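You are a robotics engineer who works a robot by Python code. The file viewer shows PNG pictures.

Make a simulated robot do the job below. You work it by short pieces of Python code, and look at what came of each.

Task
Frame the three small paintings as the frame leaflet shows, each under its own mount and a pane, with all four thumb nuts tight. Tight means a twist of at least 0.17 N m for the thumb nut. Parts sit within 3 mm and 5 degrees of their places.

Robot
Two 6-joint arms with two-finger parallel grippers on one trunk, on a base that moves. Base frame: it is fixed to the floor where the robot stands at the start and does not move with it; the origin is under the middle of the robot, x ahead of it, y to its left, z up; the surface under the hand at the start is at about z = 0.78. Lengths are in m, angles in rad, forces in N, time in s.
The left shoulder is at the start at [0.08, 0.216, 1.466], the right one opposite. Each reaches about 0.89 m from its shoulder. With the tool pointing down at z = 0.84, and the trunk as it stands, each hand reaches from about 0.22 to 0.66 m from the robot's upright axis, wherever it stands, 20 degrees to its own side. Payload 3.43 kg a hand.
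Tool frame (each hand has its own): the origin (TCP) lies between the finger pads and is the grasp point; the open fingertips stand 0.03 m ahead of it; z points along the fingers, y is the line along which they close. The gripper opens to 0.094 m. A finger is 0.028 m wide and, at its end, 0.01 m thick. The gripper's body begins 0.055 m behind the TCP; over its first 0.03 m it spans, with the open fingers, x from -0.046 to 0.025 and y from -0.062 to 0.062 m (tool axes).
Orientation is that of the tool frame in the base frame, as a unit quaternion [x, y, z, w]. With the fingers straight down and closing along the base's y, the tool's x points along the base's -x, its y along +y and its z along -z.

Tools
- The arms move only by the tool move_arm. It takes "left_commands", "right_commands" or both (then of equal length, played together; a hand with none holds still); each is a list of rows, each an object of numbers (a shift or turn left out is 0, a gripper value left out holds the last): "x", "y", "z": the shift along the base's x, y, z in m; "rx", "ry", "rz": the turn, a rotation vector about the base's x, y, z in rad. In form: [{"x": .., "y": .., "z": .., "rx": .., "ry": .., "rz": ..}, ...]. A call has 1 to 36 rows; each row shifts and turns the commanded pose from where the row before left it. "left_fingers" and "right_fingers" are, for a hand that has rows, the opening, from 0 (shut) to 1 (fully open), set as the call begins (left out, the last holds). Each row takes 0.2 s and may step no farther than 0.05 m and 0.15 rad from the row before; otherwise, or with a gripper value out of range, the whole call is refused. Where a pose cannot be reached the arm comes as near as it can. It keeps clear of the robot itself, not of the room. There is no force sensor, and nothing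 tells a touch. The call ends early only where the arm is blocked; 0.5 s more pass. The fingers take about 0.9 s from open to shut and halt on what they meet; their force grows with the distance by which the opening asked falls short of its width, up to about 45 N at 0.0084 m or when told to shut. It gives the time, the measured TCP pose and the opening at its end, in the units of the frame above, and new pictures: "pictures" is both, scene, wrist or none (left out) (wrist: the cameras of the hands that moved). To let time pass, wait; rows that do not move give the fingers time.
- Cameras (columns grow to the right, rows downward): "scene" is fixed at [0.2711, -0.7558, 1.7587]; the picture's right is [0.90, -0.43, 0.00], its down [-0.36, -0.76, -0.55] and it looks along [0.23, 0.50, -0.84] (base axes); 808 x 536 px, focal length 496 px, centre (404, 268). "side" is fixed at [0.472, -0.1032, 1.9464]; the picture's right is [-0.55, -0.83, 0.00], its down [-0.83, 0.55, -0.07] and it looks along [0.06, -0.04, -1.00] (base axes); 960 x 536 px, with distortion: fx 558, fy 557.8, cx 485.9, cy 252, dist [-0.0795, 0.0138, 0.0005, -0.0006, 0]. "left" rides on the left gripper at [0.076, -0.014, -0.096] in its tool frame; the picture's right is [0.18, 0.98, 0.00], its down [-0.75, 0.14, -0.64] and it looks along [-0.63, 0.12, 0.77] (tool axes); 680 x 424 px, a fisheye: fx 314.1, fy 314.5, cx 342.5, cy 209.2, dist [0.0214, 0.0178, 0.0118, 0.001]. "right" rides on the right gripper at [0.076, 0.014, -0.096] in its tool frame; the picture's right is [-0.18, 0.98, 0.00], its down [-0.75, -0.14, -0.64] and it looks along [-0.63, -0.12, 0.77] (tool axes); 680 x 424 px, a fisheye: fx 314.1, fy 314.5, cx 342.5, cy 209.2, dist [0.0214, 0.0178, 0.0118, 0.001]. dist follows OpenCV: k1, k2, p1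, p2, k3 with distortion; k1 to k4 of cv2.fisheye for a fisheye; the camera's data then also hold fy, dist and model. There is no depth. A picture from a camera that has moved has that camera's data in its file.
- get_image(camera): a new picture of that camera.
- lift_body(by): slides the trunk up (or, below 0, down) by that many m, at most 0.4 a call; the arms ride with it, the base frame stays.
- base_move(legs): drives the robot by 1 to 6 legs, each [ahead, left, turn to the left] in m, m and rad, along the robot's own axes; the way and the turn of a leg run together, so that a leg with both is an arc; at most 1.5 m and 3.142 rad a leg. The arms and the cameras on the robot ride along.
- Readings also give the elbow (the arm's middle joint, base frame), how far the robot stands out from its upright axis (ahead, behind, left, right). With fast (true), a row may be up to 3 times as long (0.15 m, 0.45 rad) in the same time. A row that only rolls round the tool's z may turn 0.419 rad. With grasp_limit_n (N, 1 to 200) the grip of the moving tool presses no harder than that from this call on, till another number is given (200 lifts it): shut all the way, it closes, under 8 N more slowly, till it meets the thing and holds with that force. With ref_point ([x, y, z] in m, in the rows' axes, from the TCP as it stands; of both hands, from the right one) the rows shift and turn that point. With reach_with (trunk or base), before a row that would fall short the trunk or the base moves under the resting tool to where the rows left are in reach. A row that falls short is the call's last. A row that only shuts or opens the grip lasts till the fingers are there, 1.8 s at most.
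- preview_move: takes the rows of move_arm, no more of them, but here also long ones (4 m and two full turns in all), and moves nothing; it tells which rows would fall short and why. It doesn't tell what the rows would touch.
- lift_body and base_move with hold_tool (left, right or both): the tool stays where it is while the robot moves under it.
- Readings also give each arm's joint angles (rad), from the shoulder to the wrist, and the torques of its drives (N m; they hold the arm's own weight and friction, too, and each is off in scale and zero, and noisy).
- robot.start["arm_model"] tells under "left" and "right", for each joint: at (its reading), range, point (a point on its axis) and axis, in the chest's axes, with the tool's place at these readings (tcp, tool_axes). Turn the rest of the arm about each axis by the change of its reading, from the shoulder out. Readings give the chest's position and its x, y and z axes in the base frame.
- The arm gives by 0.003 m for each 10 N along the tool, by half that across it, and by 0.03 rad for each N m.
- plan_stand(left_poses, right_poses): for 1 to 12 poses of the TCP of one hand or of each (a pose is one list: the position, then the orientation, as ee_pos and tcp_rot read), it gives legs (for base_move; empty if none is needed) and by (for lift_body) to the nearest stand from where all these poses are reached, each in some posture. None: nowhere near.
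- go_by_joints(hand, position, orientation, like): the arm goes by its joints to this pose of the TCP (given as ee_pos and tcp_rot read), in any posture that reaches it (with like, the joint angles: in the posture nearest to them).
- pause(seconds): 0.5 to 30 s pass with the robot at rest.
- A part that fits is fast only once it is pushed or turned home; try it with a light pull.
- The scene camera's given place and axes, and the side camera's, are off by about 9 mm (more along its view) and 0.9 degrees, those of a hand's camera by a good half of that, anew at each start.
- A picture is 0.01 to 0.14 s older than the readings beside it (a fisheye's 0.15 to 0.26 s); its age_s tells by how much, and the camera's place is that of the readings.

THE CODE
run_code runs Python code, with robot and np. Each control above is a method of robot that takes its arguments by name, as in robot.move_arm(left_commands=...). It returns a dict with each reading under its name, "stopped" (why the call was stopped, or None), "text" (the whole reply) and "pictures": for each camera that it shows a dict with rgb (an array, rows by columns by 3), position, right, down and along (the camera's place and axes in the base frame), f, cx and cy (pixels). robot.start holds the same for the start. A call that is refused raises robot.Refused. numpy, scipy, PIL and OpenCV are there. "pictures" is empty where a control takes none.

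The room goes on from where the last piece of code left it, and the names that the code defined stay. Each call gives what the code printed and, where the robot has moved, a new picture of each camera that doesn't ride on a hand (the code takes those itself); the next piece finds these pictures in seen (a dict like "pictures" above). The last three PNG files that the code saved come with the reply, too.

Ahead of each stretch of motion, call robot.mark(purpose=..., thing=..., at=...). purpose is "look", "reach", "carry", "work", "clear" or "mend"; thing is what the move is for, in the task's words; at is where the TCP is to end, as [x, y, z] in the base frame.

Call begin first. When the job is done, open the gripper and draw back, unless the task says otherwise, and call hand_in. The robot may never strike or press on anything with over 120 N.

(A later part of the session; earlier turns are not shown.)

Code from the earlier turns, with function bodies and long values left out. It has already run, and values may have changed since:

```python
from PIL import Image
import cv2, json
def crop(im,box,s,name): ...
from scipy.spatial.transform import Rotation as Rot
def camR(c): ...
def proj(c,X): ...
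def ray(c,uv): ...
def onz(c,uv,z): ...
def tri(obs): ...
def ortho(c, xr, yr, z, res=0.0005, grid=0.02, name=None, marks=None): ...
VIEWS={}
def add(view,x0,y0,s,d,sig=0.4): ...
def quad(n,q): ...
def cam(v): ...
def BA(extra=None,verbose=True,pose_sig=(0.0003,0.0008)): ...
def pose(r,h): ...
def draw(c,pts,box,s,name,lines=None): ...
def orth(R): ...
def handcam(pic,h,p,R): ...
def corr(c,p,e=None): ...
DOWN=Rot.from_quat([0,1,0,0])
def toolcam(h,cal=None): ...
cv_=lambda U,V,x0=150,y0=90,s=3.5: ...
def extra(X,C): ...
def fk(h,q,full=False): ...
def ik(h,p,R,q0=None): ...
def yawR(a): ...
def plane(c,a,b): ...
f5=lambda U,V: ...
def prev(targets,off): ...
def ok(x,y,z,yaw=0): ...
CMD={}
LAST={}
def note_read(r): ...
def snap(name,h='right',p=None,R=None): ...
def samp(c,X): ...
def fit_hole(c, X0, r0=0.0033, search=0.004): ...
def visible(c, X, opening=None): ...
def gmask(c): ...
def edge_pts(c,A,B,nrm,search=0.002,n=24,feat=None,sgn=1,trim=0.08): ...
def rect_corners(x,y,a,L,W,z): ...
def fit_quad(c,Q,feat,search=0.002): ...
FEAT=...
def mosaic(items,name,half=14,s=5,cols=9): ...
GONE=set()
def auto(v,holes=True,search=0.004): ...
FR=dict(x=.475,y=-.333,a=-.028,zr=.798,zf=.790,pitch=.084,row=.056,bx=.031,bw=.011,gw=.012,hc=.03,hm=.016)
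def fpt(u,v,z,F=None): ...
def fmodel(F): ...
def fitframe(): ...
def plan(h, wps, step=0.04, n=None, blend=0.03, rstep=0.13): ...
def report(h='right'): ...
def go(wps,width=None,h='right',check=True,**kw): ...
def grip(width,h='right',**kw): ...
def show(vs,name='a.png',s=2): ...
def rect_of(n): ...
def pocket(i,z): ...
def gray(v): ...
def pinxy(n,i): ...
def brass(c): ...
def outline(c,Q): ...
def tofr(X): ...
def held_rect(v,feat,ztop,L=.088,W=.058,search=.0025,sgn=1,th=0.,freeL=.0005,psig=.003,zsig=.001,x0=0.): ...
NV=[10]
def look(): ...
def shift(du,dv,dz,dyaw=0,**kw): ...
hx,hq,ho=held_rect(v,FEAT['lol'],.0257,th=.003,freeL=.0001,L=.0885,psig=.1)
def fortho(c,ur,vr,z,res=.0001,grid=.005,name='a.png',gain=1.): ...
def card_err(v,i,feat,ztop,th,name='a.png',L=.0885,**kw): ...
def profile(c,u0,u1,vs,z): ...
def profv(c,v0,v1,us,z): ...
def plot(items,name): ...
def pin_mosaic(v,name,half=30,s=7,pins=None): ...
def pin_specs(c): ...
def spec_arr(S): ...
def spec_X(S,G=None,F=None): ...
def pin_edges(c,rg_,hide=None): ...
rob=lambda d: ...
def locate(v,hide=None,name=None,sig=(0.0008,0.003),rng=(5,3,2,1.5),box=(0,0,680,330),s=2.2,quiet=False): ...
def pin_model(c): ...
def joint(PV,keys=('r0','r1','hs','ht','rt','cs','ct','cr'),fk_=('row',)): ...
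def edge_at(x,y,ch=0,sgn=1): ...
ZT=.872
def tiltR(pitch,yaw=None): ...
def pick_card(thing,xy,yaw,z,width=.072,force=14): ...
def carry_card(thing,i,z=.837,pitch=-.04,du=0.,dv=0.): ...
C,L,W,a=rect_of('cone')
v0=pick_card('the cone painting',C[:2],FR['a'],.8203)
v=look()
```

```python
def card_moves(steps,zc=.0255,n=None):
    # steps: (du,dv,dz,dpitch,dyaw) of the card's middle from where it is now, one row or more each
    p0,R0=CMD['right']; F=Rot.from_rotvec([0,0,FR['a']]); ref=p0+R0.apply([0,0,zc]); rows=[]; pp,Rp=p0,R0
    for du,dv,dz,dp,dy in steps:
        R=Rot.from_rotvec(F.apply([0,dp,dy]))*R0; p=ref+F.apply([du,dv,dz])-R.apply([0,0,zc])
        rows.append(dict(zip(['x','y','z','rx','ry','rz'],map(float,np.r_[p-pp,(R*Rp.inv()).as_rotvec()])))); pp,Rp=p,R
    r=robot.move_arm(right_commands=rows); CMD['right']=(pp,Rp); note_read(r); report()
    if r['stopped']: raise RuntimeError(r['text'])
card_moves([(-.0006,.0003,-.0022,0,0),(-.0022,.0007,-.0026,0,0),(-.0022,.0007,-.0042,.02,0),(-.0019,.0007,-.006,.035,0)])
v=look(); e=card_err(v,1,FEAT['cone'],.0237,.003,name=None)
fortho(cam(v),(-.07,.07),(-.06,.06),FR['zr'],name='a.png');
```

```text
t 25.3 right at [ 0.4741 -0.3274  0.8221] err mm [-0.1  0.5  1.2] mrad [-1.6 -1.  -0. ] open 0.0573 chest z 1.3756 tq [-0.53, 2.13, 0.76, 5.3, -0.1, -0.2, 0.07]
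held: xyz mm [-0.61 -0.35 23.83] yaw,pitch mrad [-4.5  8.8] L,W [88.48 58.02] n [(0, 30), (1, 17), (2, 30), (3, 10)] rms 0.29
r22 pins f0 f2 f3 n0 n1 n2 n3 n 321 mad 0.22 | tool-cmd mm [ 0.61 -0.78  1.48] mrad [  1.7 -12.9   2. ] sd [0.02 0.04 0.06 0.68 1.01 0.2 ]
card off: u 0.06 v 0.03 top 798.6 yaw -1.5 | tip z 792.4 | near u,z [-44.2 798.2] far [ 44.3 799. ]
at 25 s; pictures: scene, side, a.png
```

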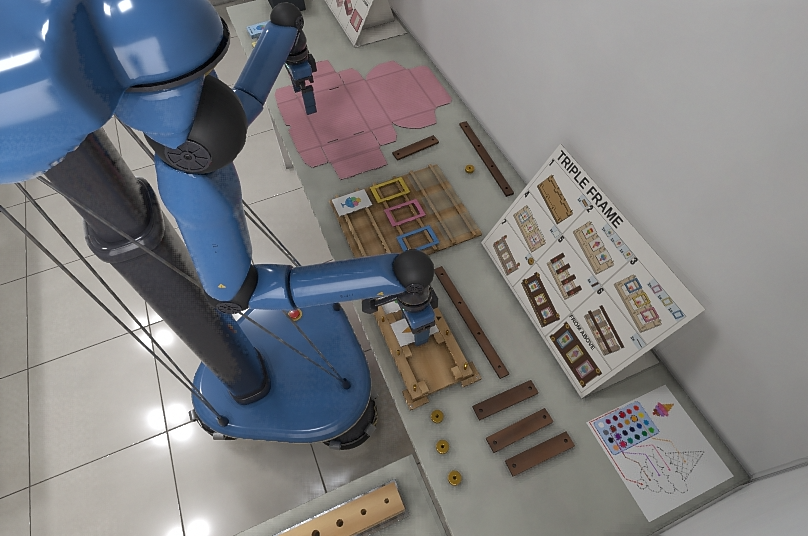

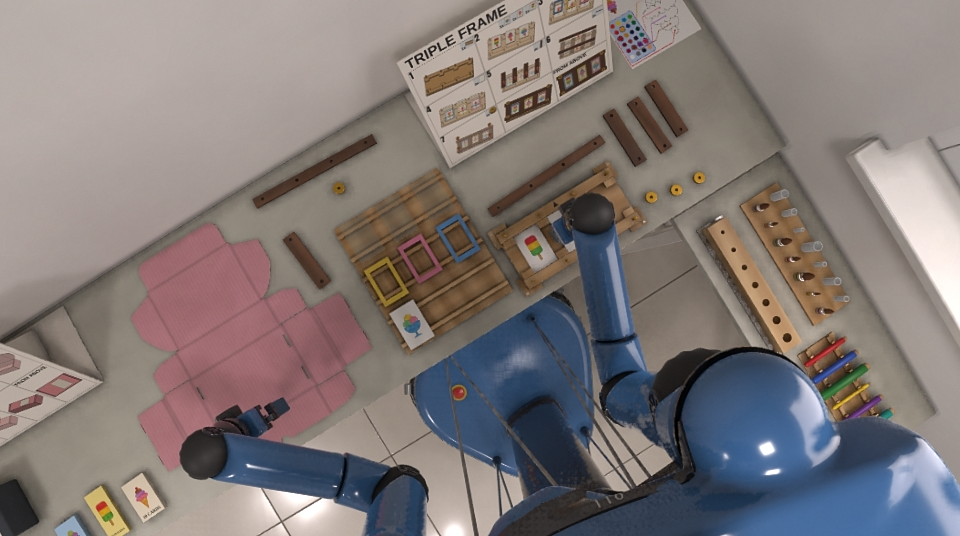

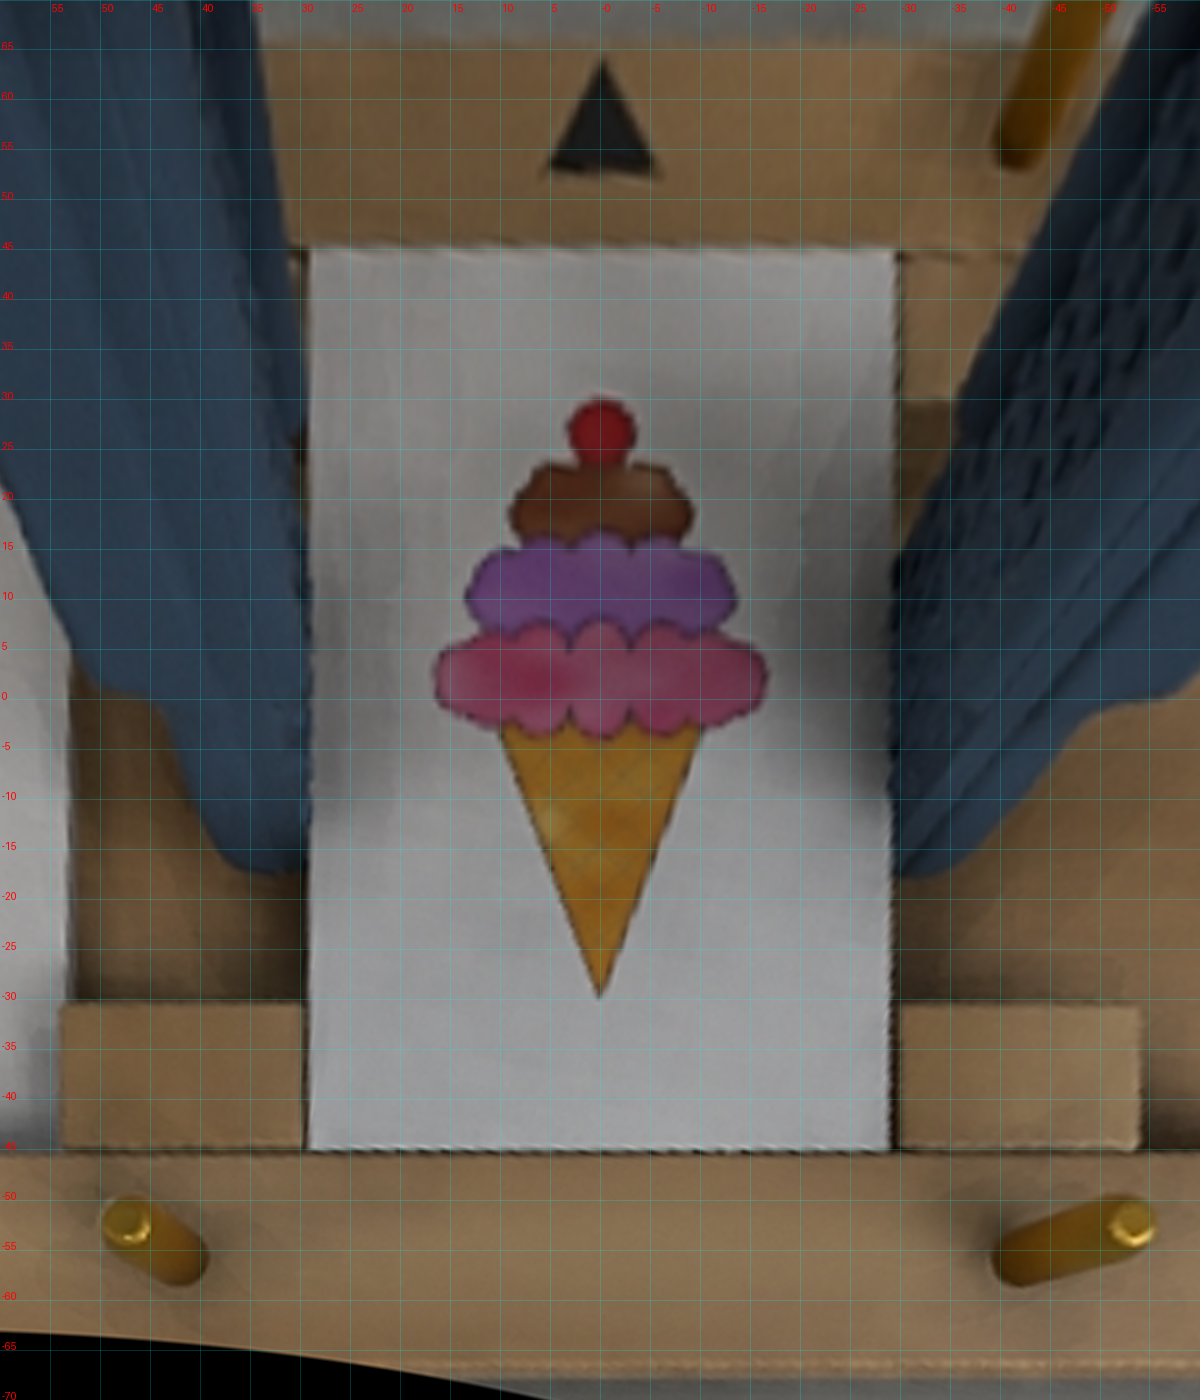

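```python
robot.mark(purpose='clear',thing='the cone painting',at=list(CMD['right'][0]))
grip(.070)
v=look(); c=locate(v,ho)
fortho(cam(v),(-.07,.07),(-.06,.06),FR['zr'],name='a.png');
us=np.linspace(-.042,-.034,30)
for vv in('r19','r21',v):
    c=cam(vv); cp=tofr(c['position']); print(vv,cp)
    if vv=='r19': plot([('nb3 left side',profv(c,-.116,-.100,us,FR['zr'])),('nb0 right side',profv(c,.104,.118,us,FR['zr'])),('far wall pocket 1',profile(cam(v),.034,.048,np.linspace(-.02,.02,40),FR['zr'])),('nb2 left side',profv(cam(v),-.032,-.022,us,FR['zr']))],'b.png')
```

```text
t 25.8 right at [ 0.4738 -0.3274  0.822 ] err mm [-0.4  0.5  1.1] mrad [ 0.4  1.  -0. ] open 0.0703 chest z 1.3755 tq [-0.2, 2.87, 0.81, 5.46, 0.02, 0.32, 0.08]
r23 pins f0 f2 f3 n0 n1 n2 n3 n 299 mad 0.24 | tool-cmd mm [ 0.91 -1.74  1.41] mrad [ 2.5 -2.4  1.4] sd [0.02 0.04 0.06 0.69 1.02 0.21]
r19 [-0.0744  0.0156  0.9184]
r21 [-0.0747  0.0145  0.9094]
r23 [-0.0723  0.0137  0.9072]
at 26 s; pictures: scene, side, a.png, b.png
```

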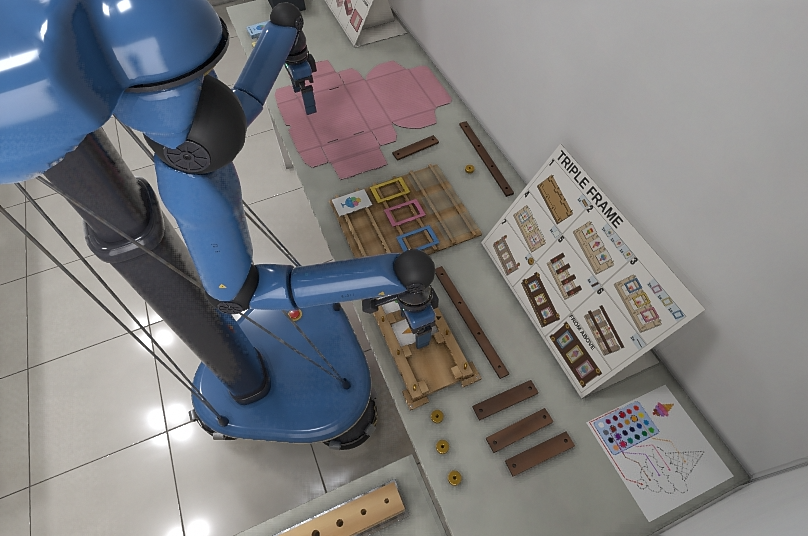

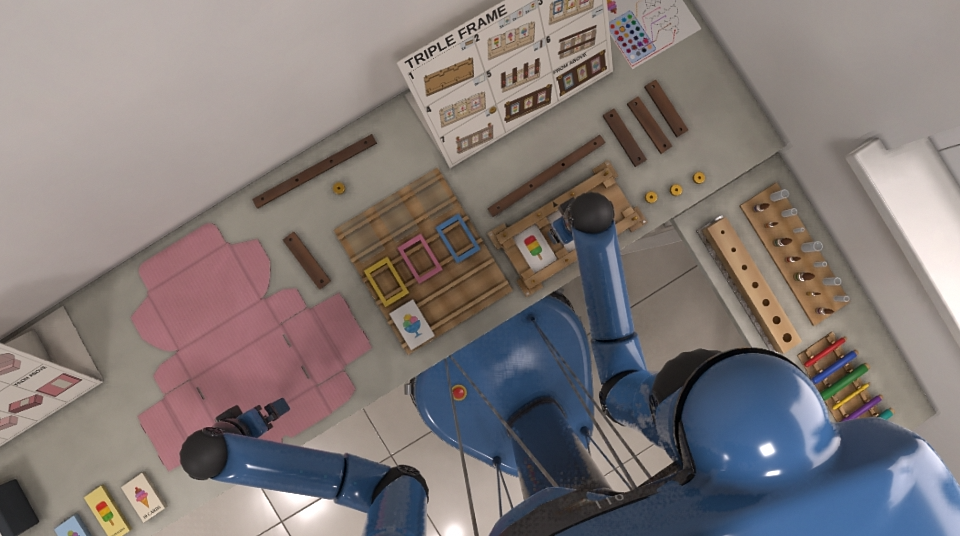

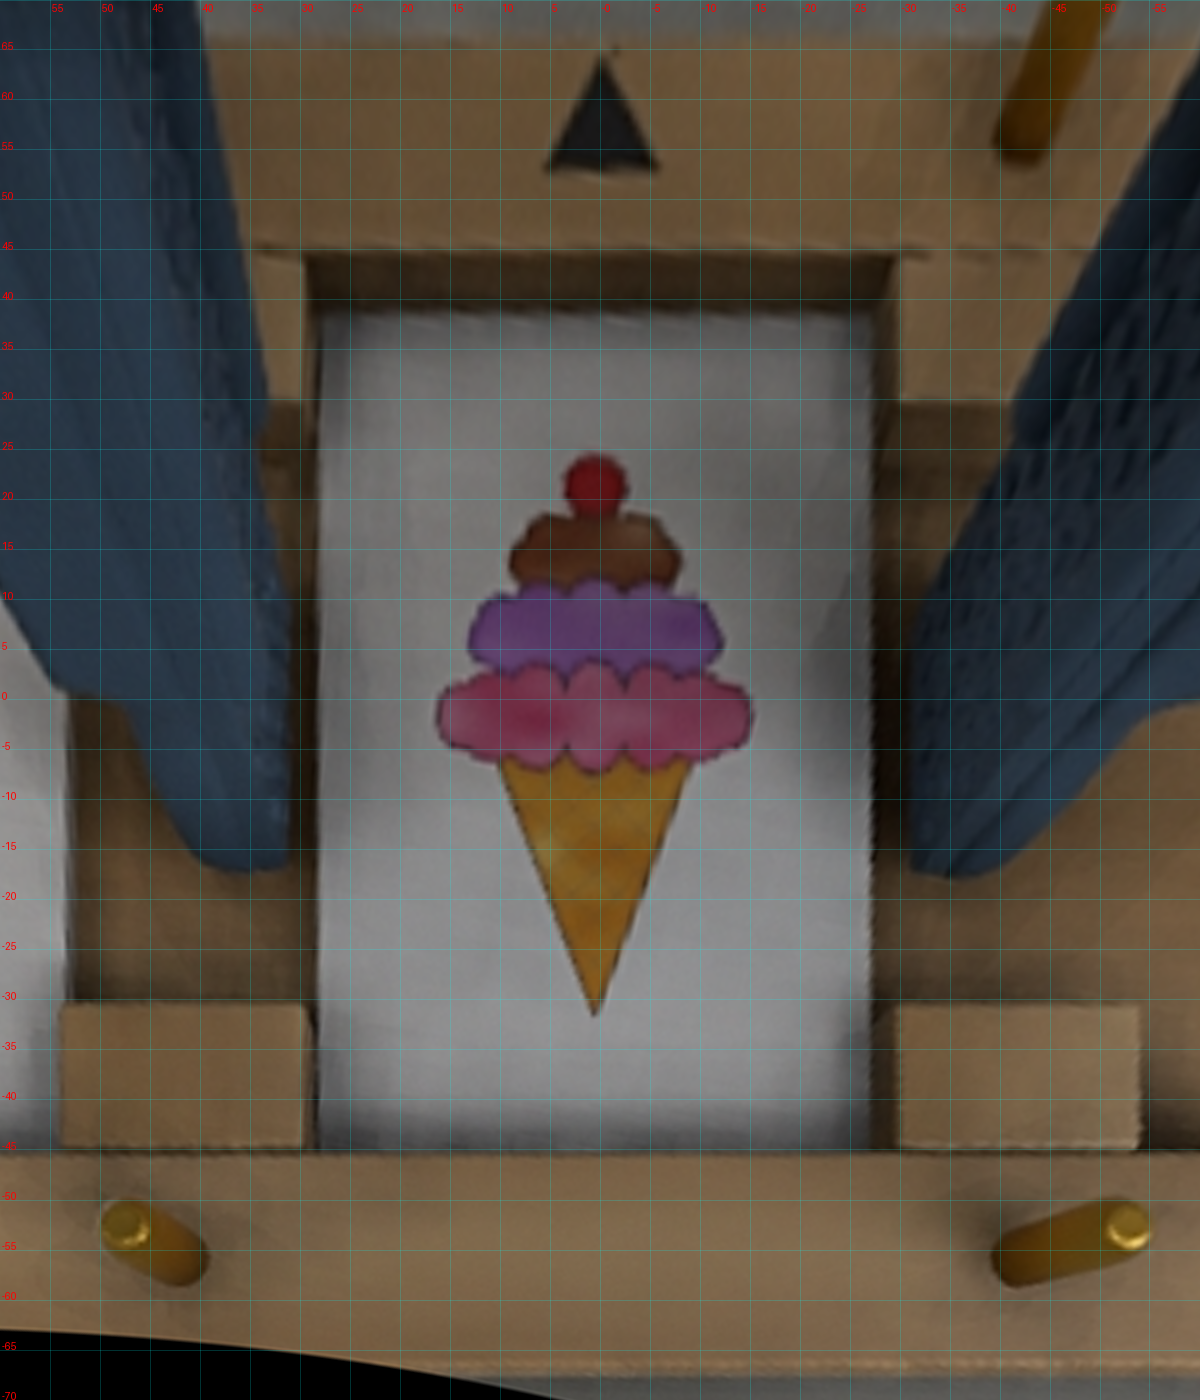

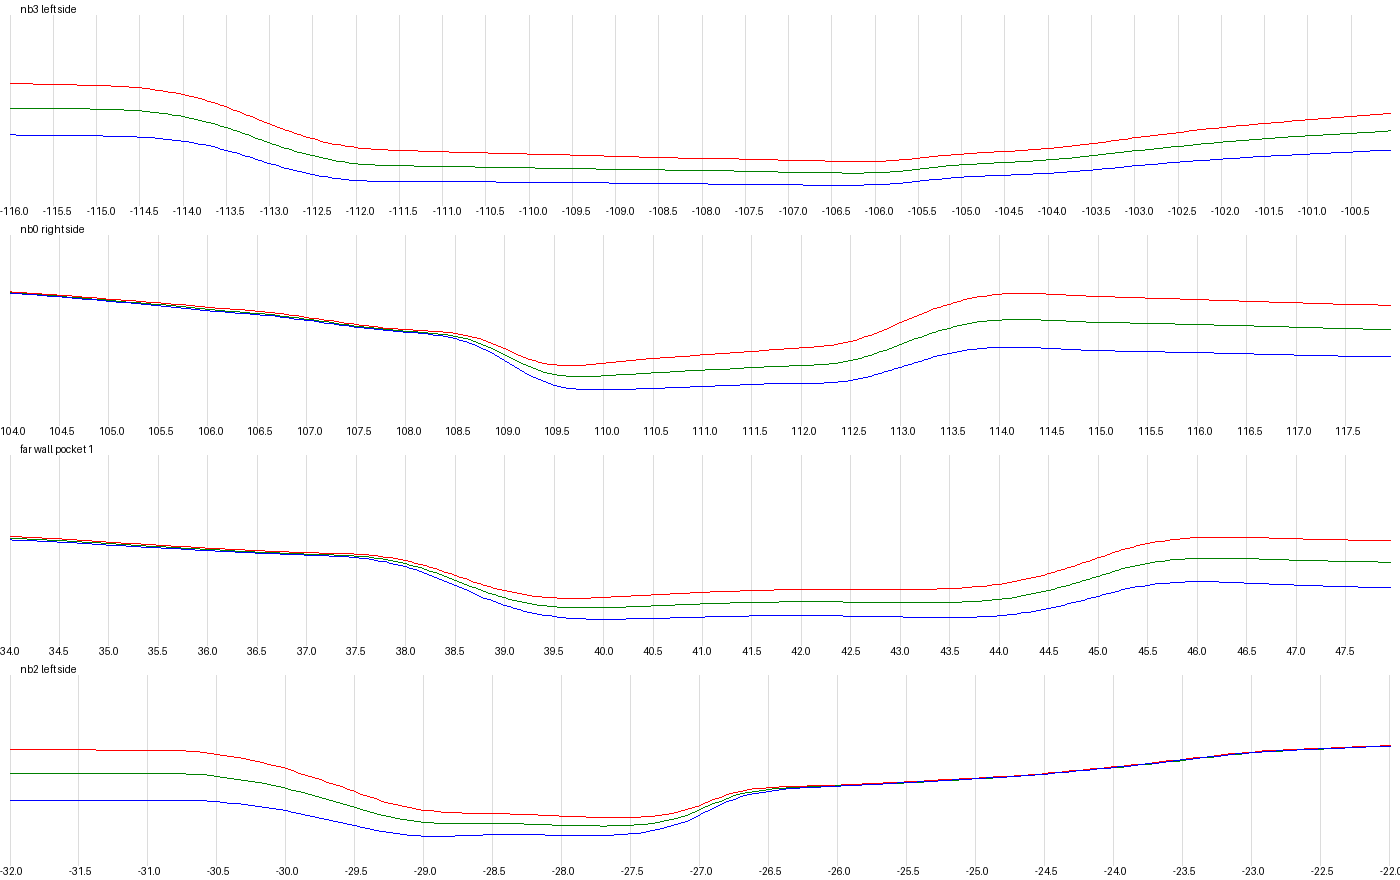

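```python
C,L,W,a=rect_of('sun')
v0=pick_card('the sundae painting',C[:2],FR['a'],.8220)
hx,_,_=held_rect(v0,FEAT['sun'],.0257,th=.0025,L=.0885,freeL=.0001,psig=.05)
assert .055<LAST['right_opening']<.059
v=carry_card('the sundae painting',2,z=.835,du=-.0002,dv=.0015)
e=card_err(v,2,FEAT['sun'],hx[2],.0025)
```

```text
t 29.0 right at [0.4843 0.0593 0.8213] err mm [-0.3 -0.4 -0.7] mrad [-2.  0. -2.] open 0.0725 chest z 1.3758 tq [0.34, 9.53, 0.8, 7.35, 0.06, 0.11, 0.0]
t 30.6 right at [0.4845 0.059  0.821 ] err mm [-0.1 -0.7 -1. ] mrad [-2.  0. -2.] open 0.0573 chest z 1.3758 tq [-0.22, 10.48, 0.76, 6.61, -0.02, 0.13, 0.08]
held: xyz mm [-1.14 -0.27 27.9 ] yaw,pitch mrad [-1.7 -3.4] L,W [88.51 57.94] n [(0, 30), (1, 30), (2, 30), (3, 30)] rms 0.39
t 34.2 right at [ 0.4715 -0.4116  0.834 ] err mm [-1.6 -0.1 -1. ] mrad [ 0.6 -0.   0. ] open 0.0573 chest z 1.3758 tq [-0.14, 4.99, 0.74, 7.43, -0.06, 0.2, 0.09]
held: xyz mm [-1.01 -0.28 26.46] yaw,pitch mrad [-2.5 -2.4] L,W [88.51 58.01] n [(0, 30), (1, 18), (2, 30), (3, 10)] rms 0.34
r25 pins f0 f1 f3 n1 n2 n3 n 277 mad 0.23 | tool-cmd mm [-0.74 -0.93 -0.34] mrad [ 1.9 -0.7  1.7] sd [0.04 0.05 0.08 0.76 1.03 0.25]
card off: u 1.17 v 0.32 top 808.3 yaw 4.1 | tip z 804.7 | near u,z [-43.  806.4] far [ 45.4 810.2]
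at 34 s; pictures: scene, side, a.png
```

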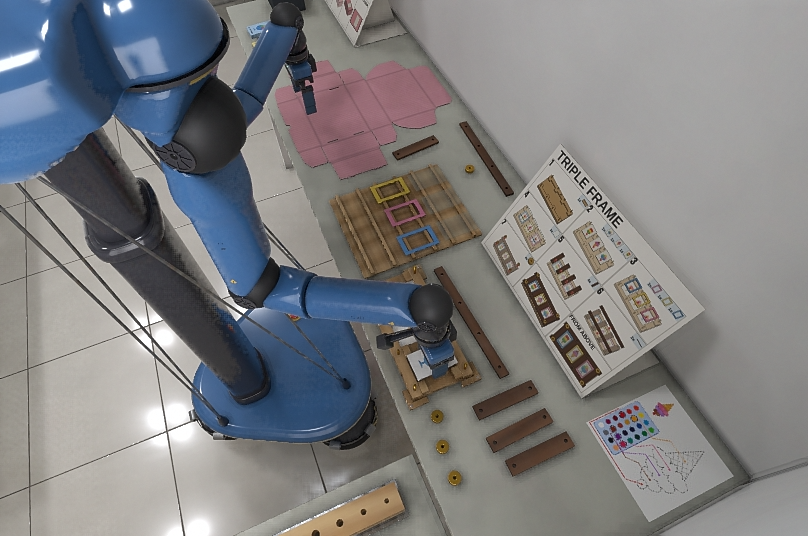

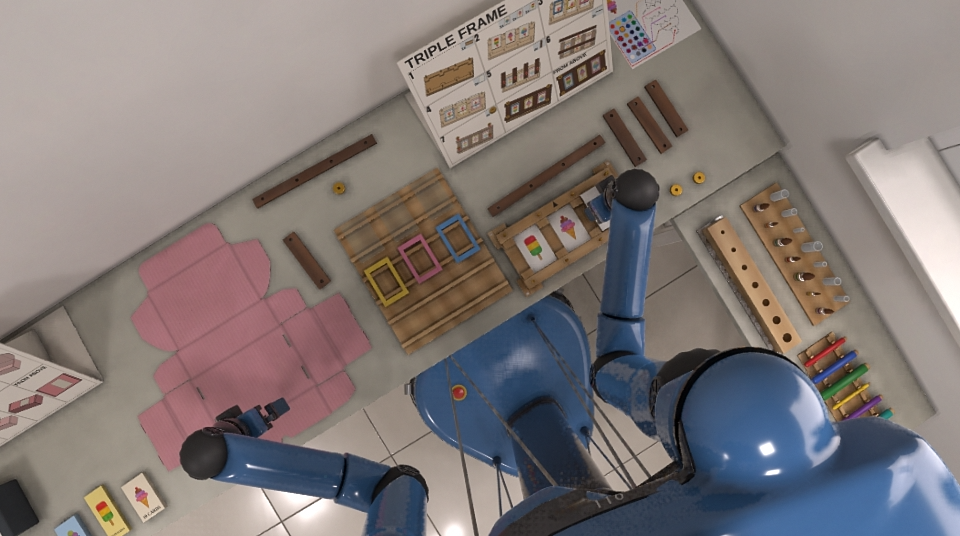

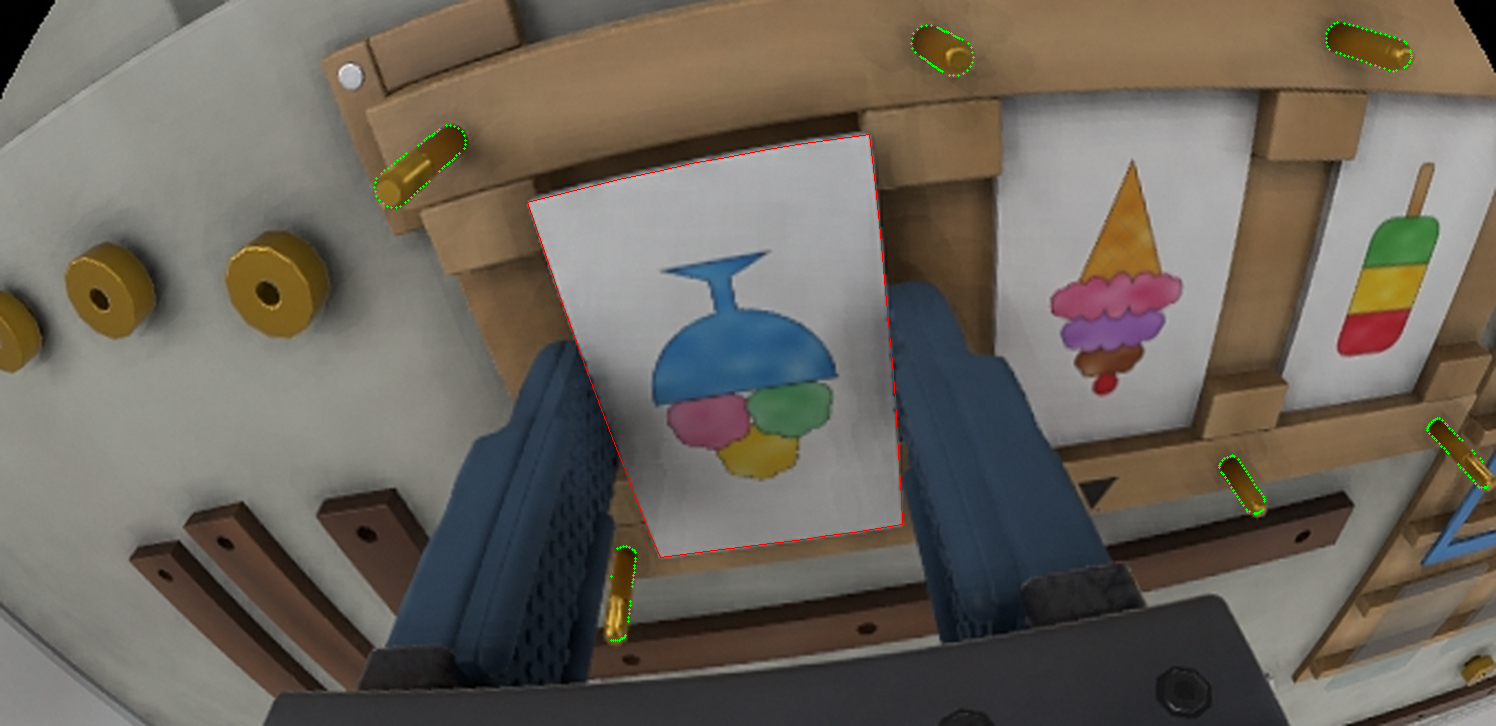

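```python
shift(-.0006,-.0002,-.0052,-.002,n=2)
v=look(); e=card_err(v,2,FEAT['sun'],.0265,.0025,name=None)
```

```text
t 35.1 right at [ 0.4706 -0.4112  0.8285] err mm [-1.9  0.4 -1.3] mrad [-1.4  0.   4. ] open 0.0573 chest z 1.3753 tq [0.24, 5.42, 0.89, 6.58, 0.22, -0.15, 0.07]
held: xyz mm [-1.27 -0.34 26.51] yaw,pitch mrad [-0.6  1.5] L,W [88.5 58. ] n [(0, 30), (1, 18), (2, 30), (3, 10)] rms 0.48
r26 pins f0 f1 f3 n1 n2 n3 n 268 mad 0.22 | tool-cmd mm [-0.51 -0.24 -0.49] mrad [ 0.6 -5.8  3.4] sd [0.03 0.04 0.08 0.79 1.01 0.25]
card off: u 1.18 v 0.73 top 802.9 yaw 2.0 | tip z 799.3 | near u,z [-43.  800.9] far [ 45.4 804.8]
at 35 s; pictures: scene, side
```

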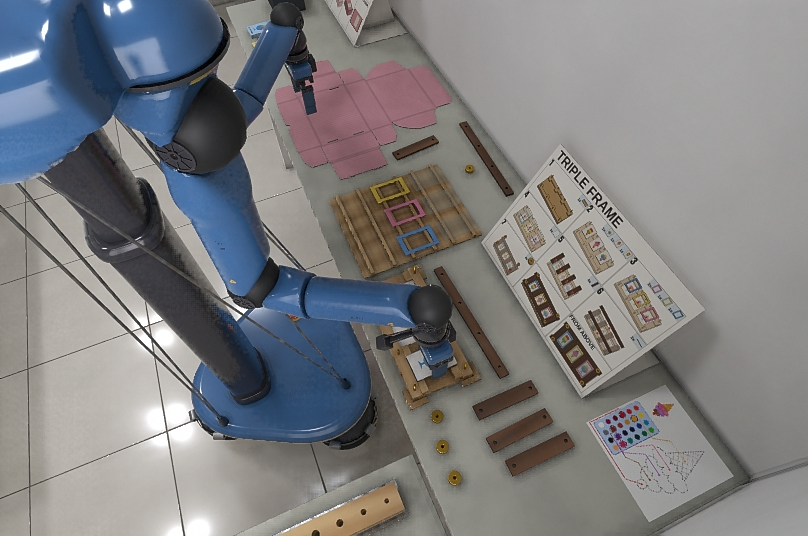

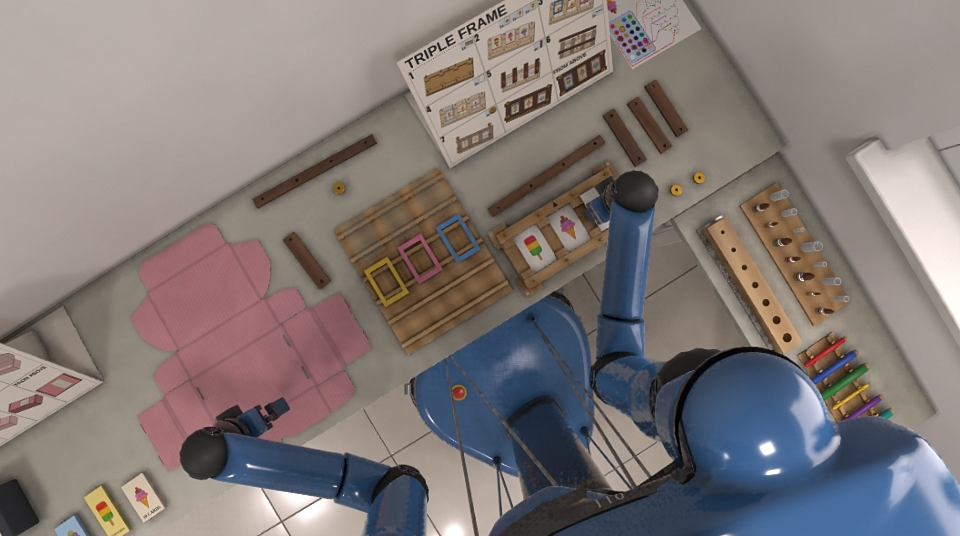

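```python
shift(-.0005,-.0008,0,0,n=1)
v=look(); e=card_err(v,2,FEAT['sun'],.0265,.0025,name=None)
if abs(e[1]-.044*e[3])<.0004:
    du=-.0011-e[0]; dv=-e[1]
    card_moves([(du*.25,dv*.5,-.002,0,0),(du,dv,-.0024,0,0),(du,dv,-.0045,.02,0),(du+.0003,dv,-.0066,.038,0)],zc=.028)
    v=look(); e=card_err(v,2,FEAT['sun'],.0265,.0025,name=None)
fortho(cam(v),(-.07,.07),(-.144,-.024),FR['zr'],name='a.png');
```

```text
t 35.8 right at [ 0.47   -0.4106  0.8284] err mm [-2.   1.8 -1.4] mrad [ 0.6 -0.   4. ] open 0.0573 chest z 1.3752 tq [-0.23, 5.75, 0.76, 6.87, -0.02, 0.2, 0.11]
held: xyz mm [-1.19 -0.3  26.45] yaw,pitch mrad [-1.7  1.1] L,W [88.5 58. ] n [(0, 30), (1, 18), (2, 30), (3, 10)] rms 0.48
r27 pins f0 f1 f3 n1 n2 n3 n 280 mad 0.25 | tool-cmd mm [-0.33 -0.32 -0.32] mrad [ 0.5 -5.8  3.9] sd [0.03 0.04 0.08 0.79 1.01 0.25]
card off: u 0.77 v -0.10 top 803.1 yaw 3.6 | tip z 799.5 | near u,z [-43.4 801.1] far [ 45.  805.1]
t 36.8 right at [ 0.4701 -0.412   0.8221] err mm [-1.3  0.3 -1.1] mrad [-2. -4.  2.] open 0.0573 chest z 1.3752 tq [-0.16, 5.4, 0.79, 7.19, -0.1, -0.02, 0.04]
held: xyz mm [-1.55 -0.35 26.64] yaw,pitch mrad [-1.6  5.9] L,W [88.49 58.02] n [(0, 30), (1, 19), (2, 30), (3, 10)] rms 0.24
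r28 pins f0 f1 f3 n1 n2 n3 n 255 mad 0.22 | tool-cmd mm [-0.39 -0.05  1.28] mrad [  0.8 -18.9   3.4] sd [0.03 0.04 0.1  0.88 1.14 0.25]
card off: u -0.10 v 0.22 top 797.9 yaw 3.0 | tip z 794.5 | near u,z [-44.3 797.2] far [ 44.1 798.6]
at 37 s; pictures: scene, side, a.png
```

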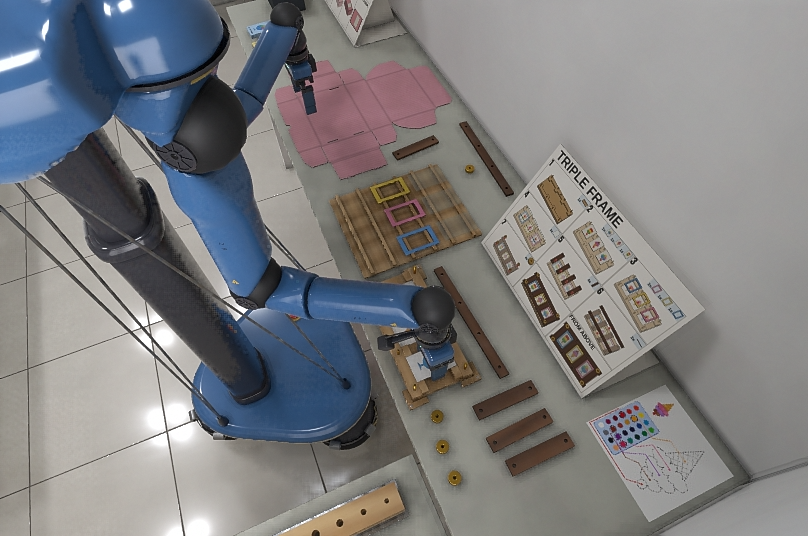

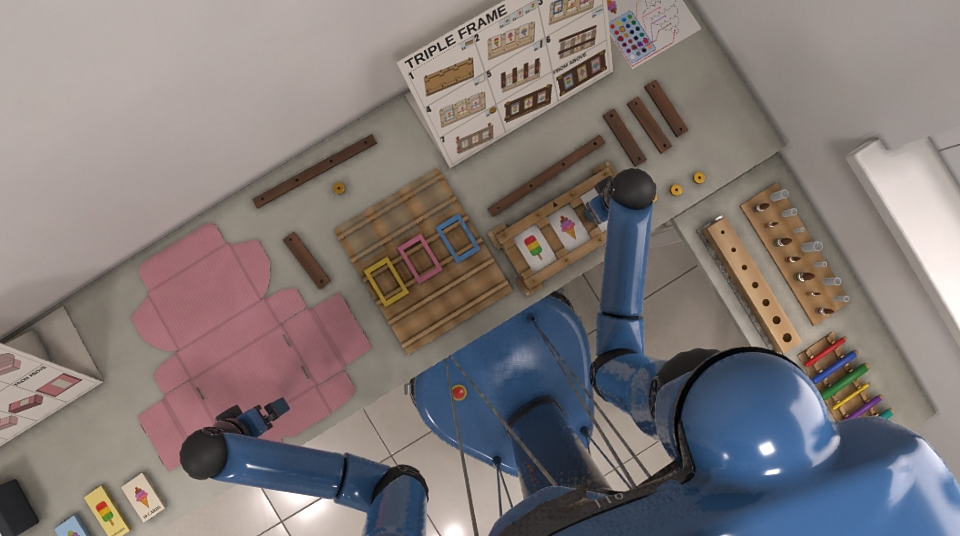

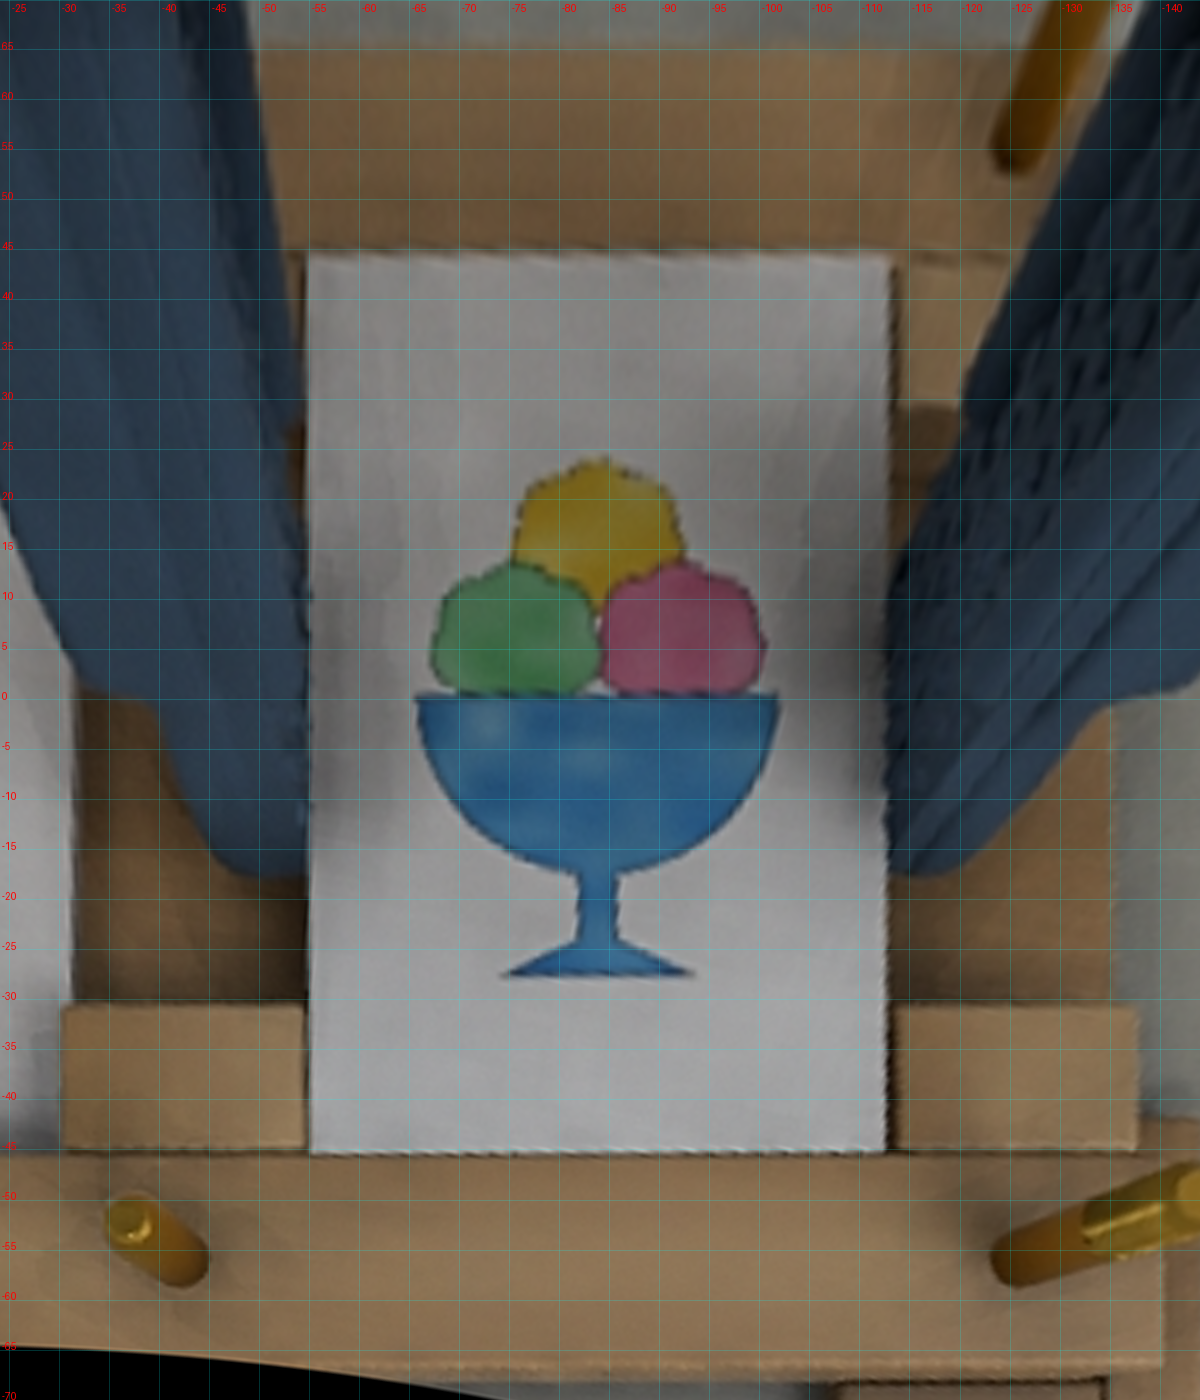

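```python
v=look(); e=card_err(v,2,FEAT['sun'],.0265,.0025,name=None)
r=robot.pause(seconds=.5); note_read(r); report()
v=look(); e=card_err(v,2,FEAT['sun'],.0265,.0025,name=None)
```

```text
held: xyz mm [-1.54 -0.36 26.63] yaw,pitch mrad [-1.3  5.9] L,W [88.48 58.02] n [(0, 30), (1, 19), (2, 30), (3, 10)] rms 0.24
r29 pins f0 f1 f3 n1 n2 n3 n 256 mad 0.21 | tool-cmd mm [-0.4  -0.04  1.34] mrad [  0.3 -19.5   3.4] sd [0.03 0.04 0.1  0.87 1.13 0.25]
card off: u -0.10 v 0.22 top 798.0 yaw 2.7 | tip z 794.6 | near u,z [-44.3 797.3] far [ 44.1 798.7]
t 37.3 right at [ 0.47   -0.412   0.8221] err mm [-1.4  0.3 -1.1] mrad [-4.  -5.9  2. ] open 0.0573 chest z 1.3752 tq [-0.01, 5.03, 0.82, 6.92, -0.04, 0.12, 0.06]
held: xyz mm [-1.82 -0.39 26.65] yaw,pitch mrad [-0.   7.5] L,W [88.48 58.02] n [(0, 30), (1, 18), (2, 30), (3, 10)] rms 0.28
r30 pins f0 f1 f3 n1 n2 n3 n 264 mad 0.24 | tool-cmd mm [-0.08 -0.53 -0.34] mrad [ 1.1 -8.4  2.7] sd [0.03 0.04 0.1  0.89 1.06 0.25]
card off: u 0.22 v -0.28 top 796.3 yaw 0.7 | tip z 792.9 | near u,z [-44.  796.1] far [ 44.5 796.4]
at 37 s; pictures: scene, side
```

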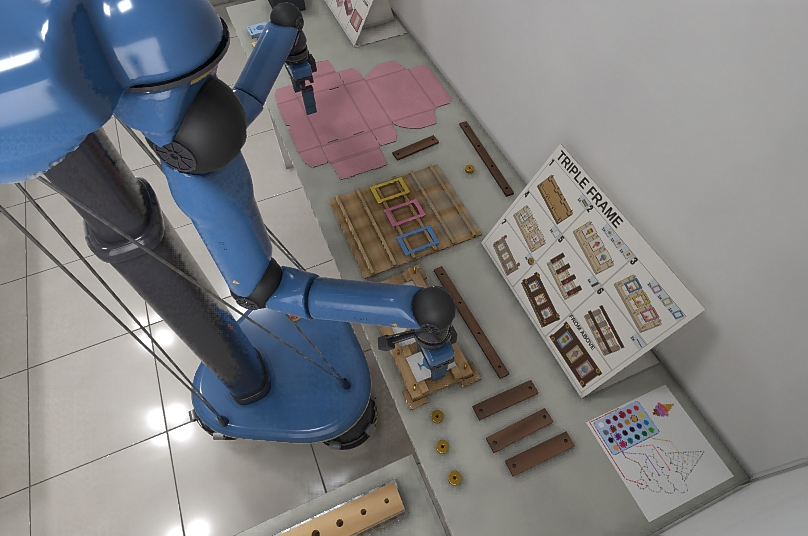

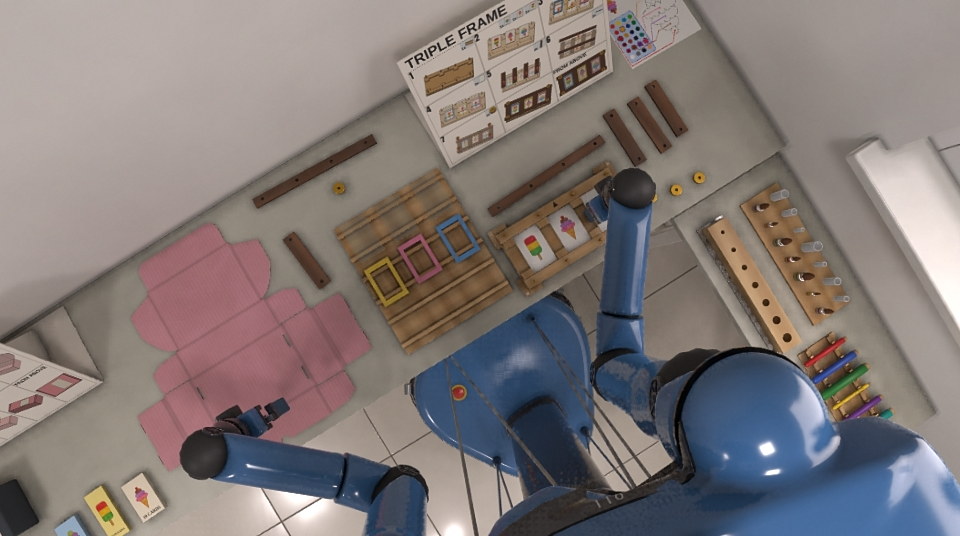

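```python
def look(wait=True):
    if wait: note_read(robot.pause(seconds=.5))
    NV[0]+=1; v='r%d'%NV[0]; robot.get_image(camera='right'); return snap(v)
def reach(thing,xy,yaw,z,width=.072,zt=None):
    zt=zt or ZT; p=CMD['right'][0]; robot.mark(purpose='reach',thing=thing,at=[xy[0],xy[1],z])
    go([([p[0],p[1],zt],None),([xy[0],xy[1],zt],yawR(yaw)),([xy[0],xy[1],z],None)],width=width)
    return look()
robot.mark(purpose='clear',thing='the sundae painting',at=list(CMD['right'][0]))
grip(.070); vs_=look(False)
GONE|={'lol','cone','sun'}
C,L,W,a=rect_of('blue')
v0=reach('the blue mount',C[:2],FR['a'],.823)
hx,hq,ho_=held_rect(v0,FEAT['blue'],.028,th=.001,L=.0885,freeL=.001,psig=.003)
show([vs_,v0])
```

```text
t 38.1 right at [ 0.4703 -0.4122  0.8218] err mm [-1.1  0.1 -1.4] mrad [0.2 4.  2. ] open 0.0704 chest z 1.3752 tq [-0.1, 5.78, 0.84, 6.87, -0.06, 0.06, 0.04]
t 41.1 right at [ 0.5847 -0.1182  0.8214] err mm [ 0.6  1.1 -1.6] mrad [-2.  0. -0.] open 0.0724 chest z 1.3752 tq [-0.41, 8.75, 0.65, 7.29, 0.0, 0.13, 0.05]
held: xyz mm [ 0.42 -0.69 27.73] yaw,pitch mrad [-4.5  0. ] L,W [88.5 58. ] n [(0, 17), (1, 5)] rms 0.35
at 42 s; pictures: scene, side, a.png
```

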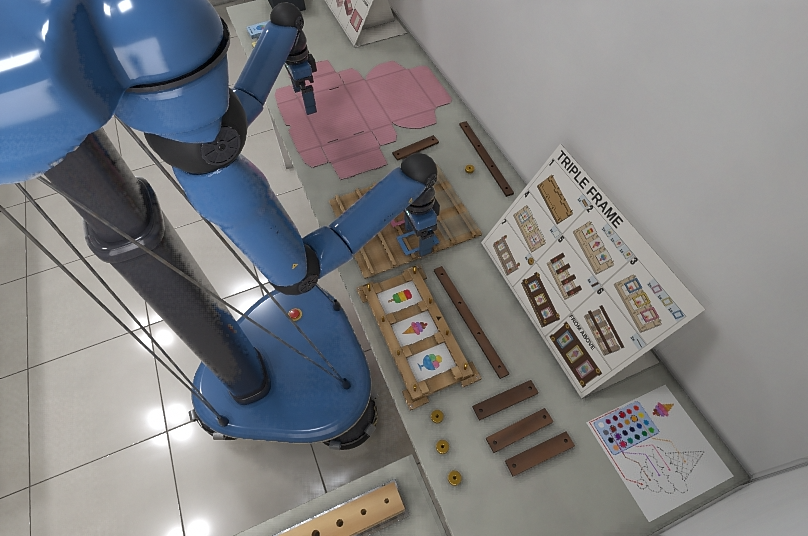

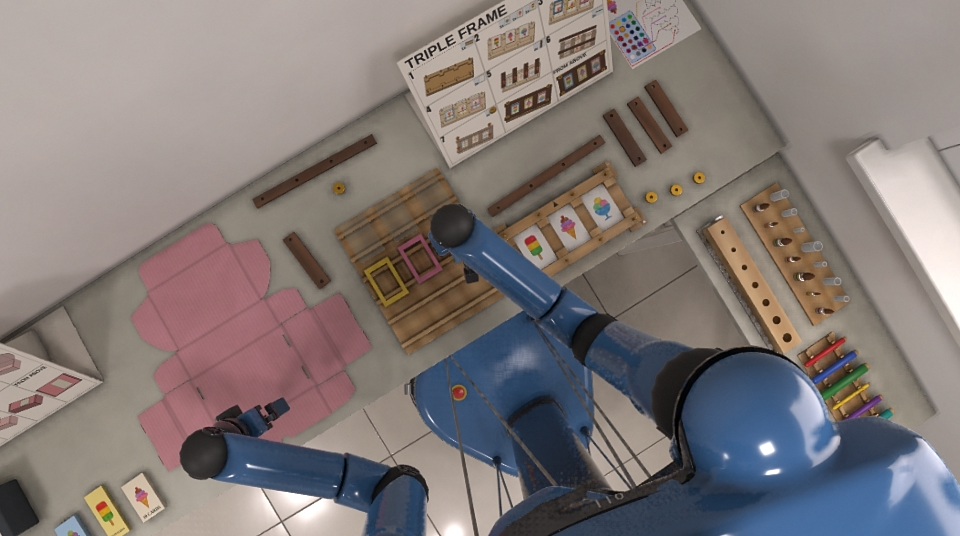

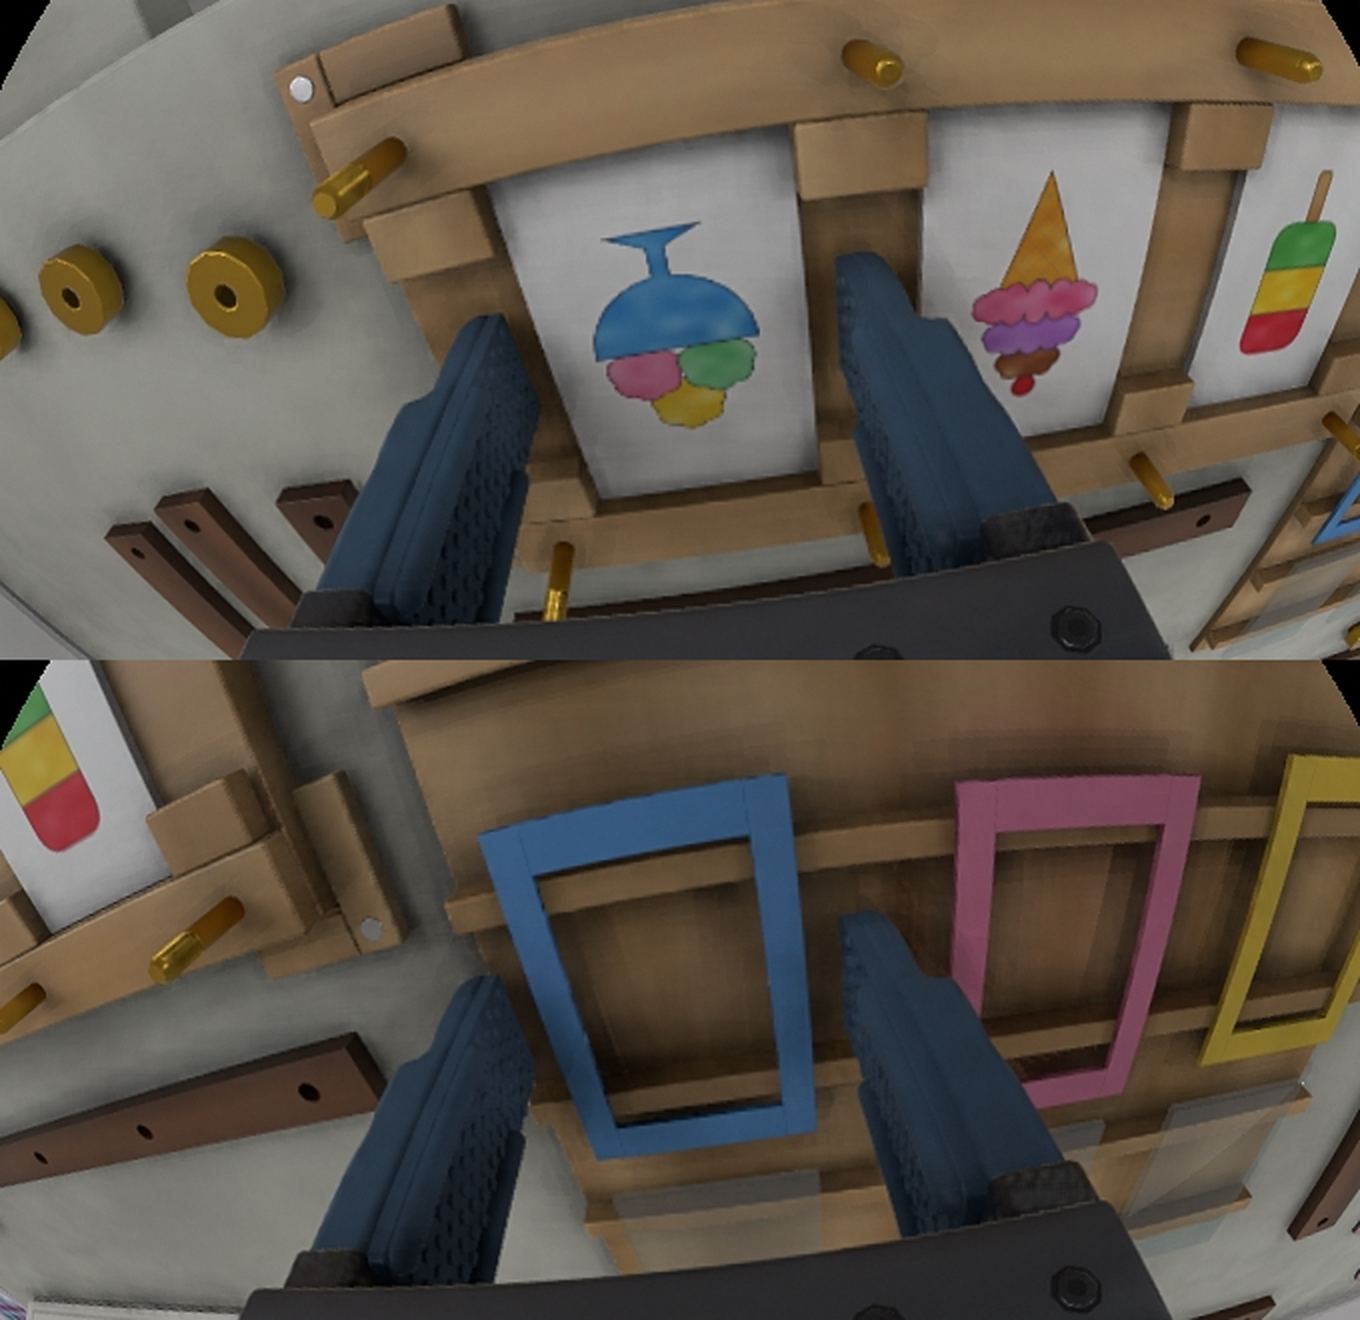

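```python
gm0=gmask
def clean(v):
    c=dict(VIEWS[v][0]); c.pop('_mask',None); m=gm0(c).astype(np.uint8)
    n,lab=cv2.connectedComponents(m); return lab==lab[400,340]
MASKS={.072:clean('r4')&clean('r24'),.0573:clean('r25')&clean('r5'),.070:clean('r17')&clean('r31')}
def gmask(c):
    if '_mask' in c: return c['_mask']
    o=c.get('raw',[None]*6)[5]
    for k,m in MASKS.items():
        if o is not None and abs(o-k)<.001: c['_mask']=m; return m
    return gm0(c)
print(v0); VIEWS[v0][0].pop('_mask',None)
hx,hq,ho_=held_rect(v0,FEAT['blue'],.028,th=.001,L=.0885,freeL=.001,psig=.003)
Image.fromarray((np.vstack([m[:330] for m in MASKS.values()])*255).astype(np.uint8)).save('a.png')
crop(VIEWS[v0][0]['rgb'],(280,200,440,300),8,'b.png')
```

```text
r32
held: xyz mm [ 0.3  -0.89 27.73] yaw,pitch mrad [ 1.1 -0.1] L,W [88.64 58.  ] n [(0, 30), (1, 30), (2, 30), (3, 30)] rms 0.38
at 42 s; pictures: a.png, b.png
```

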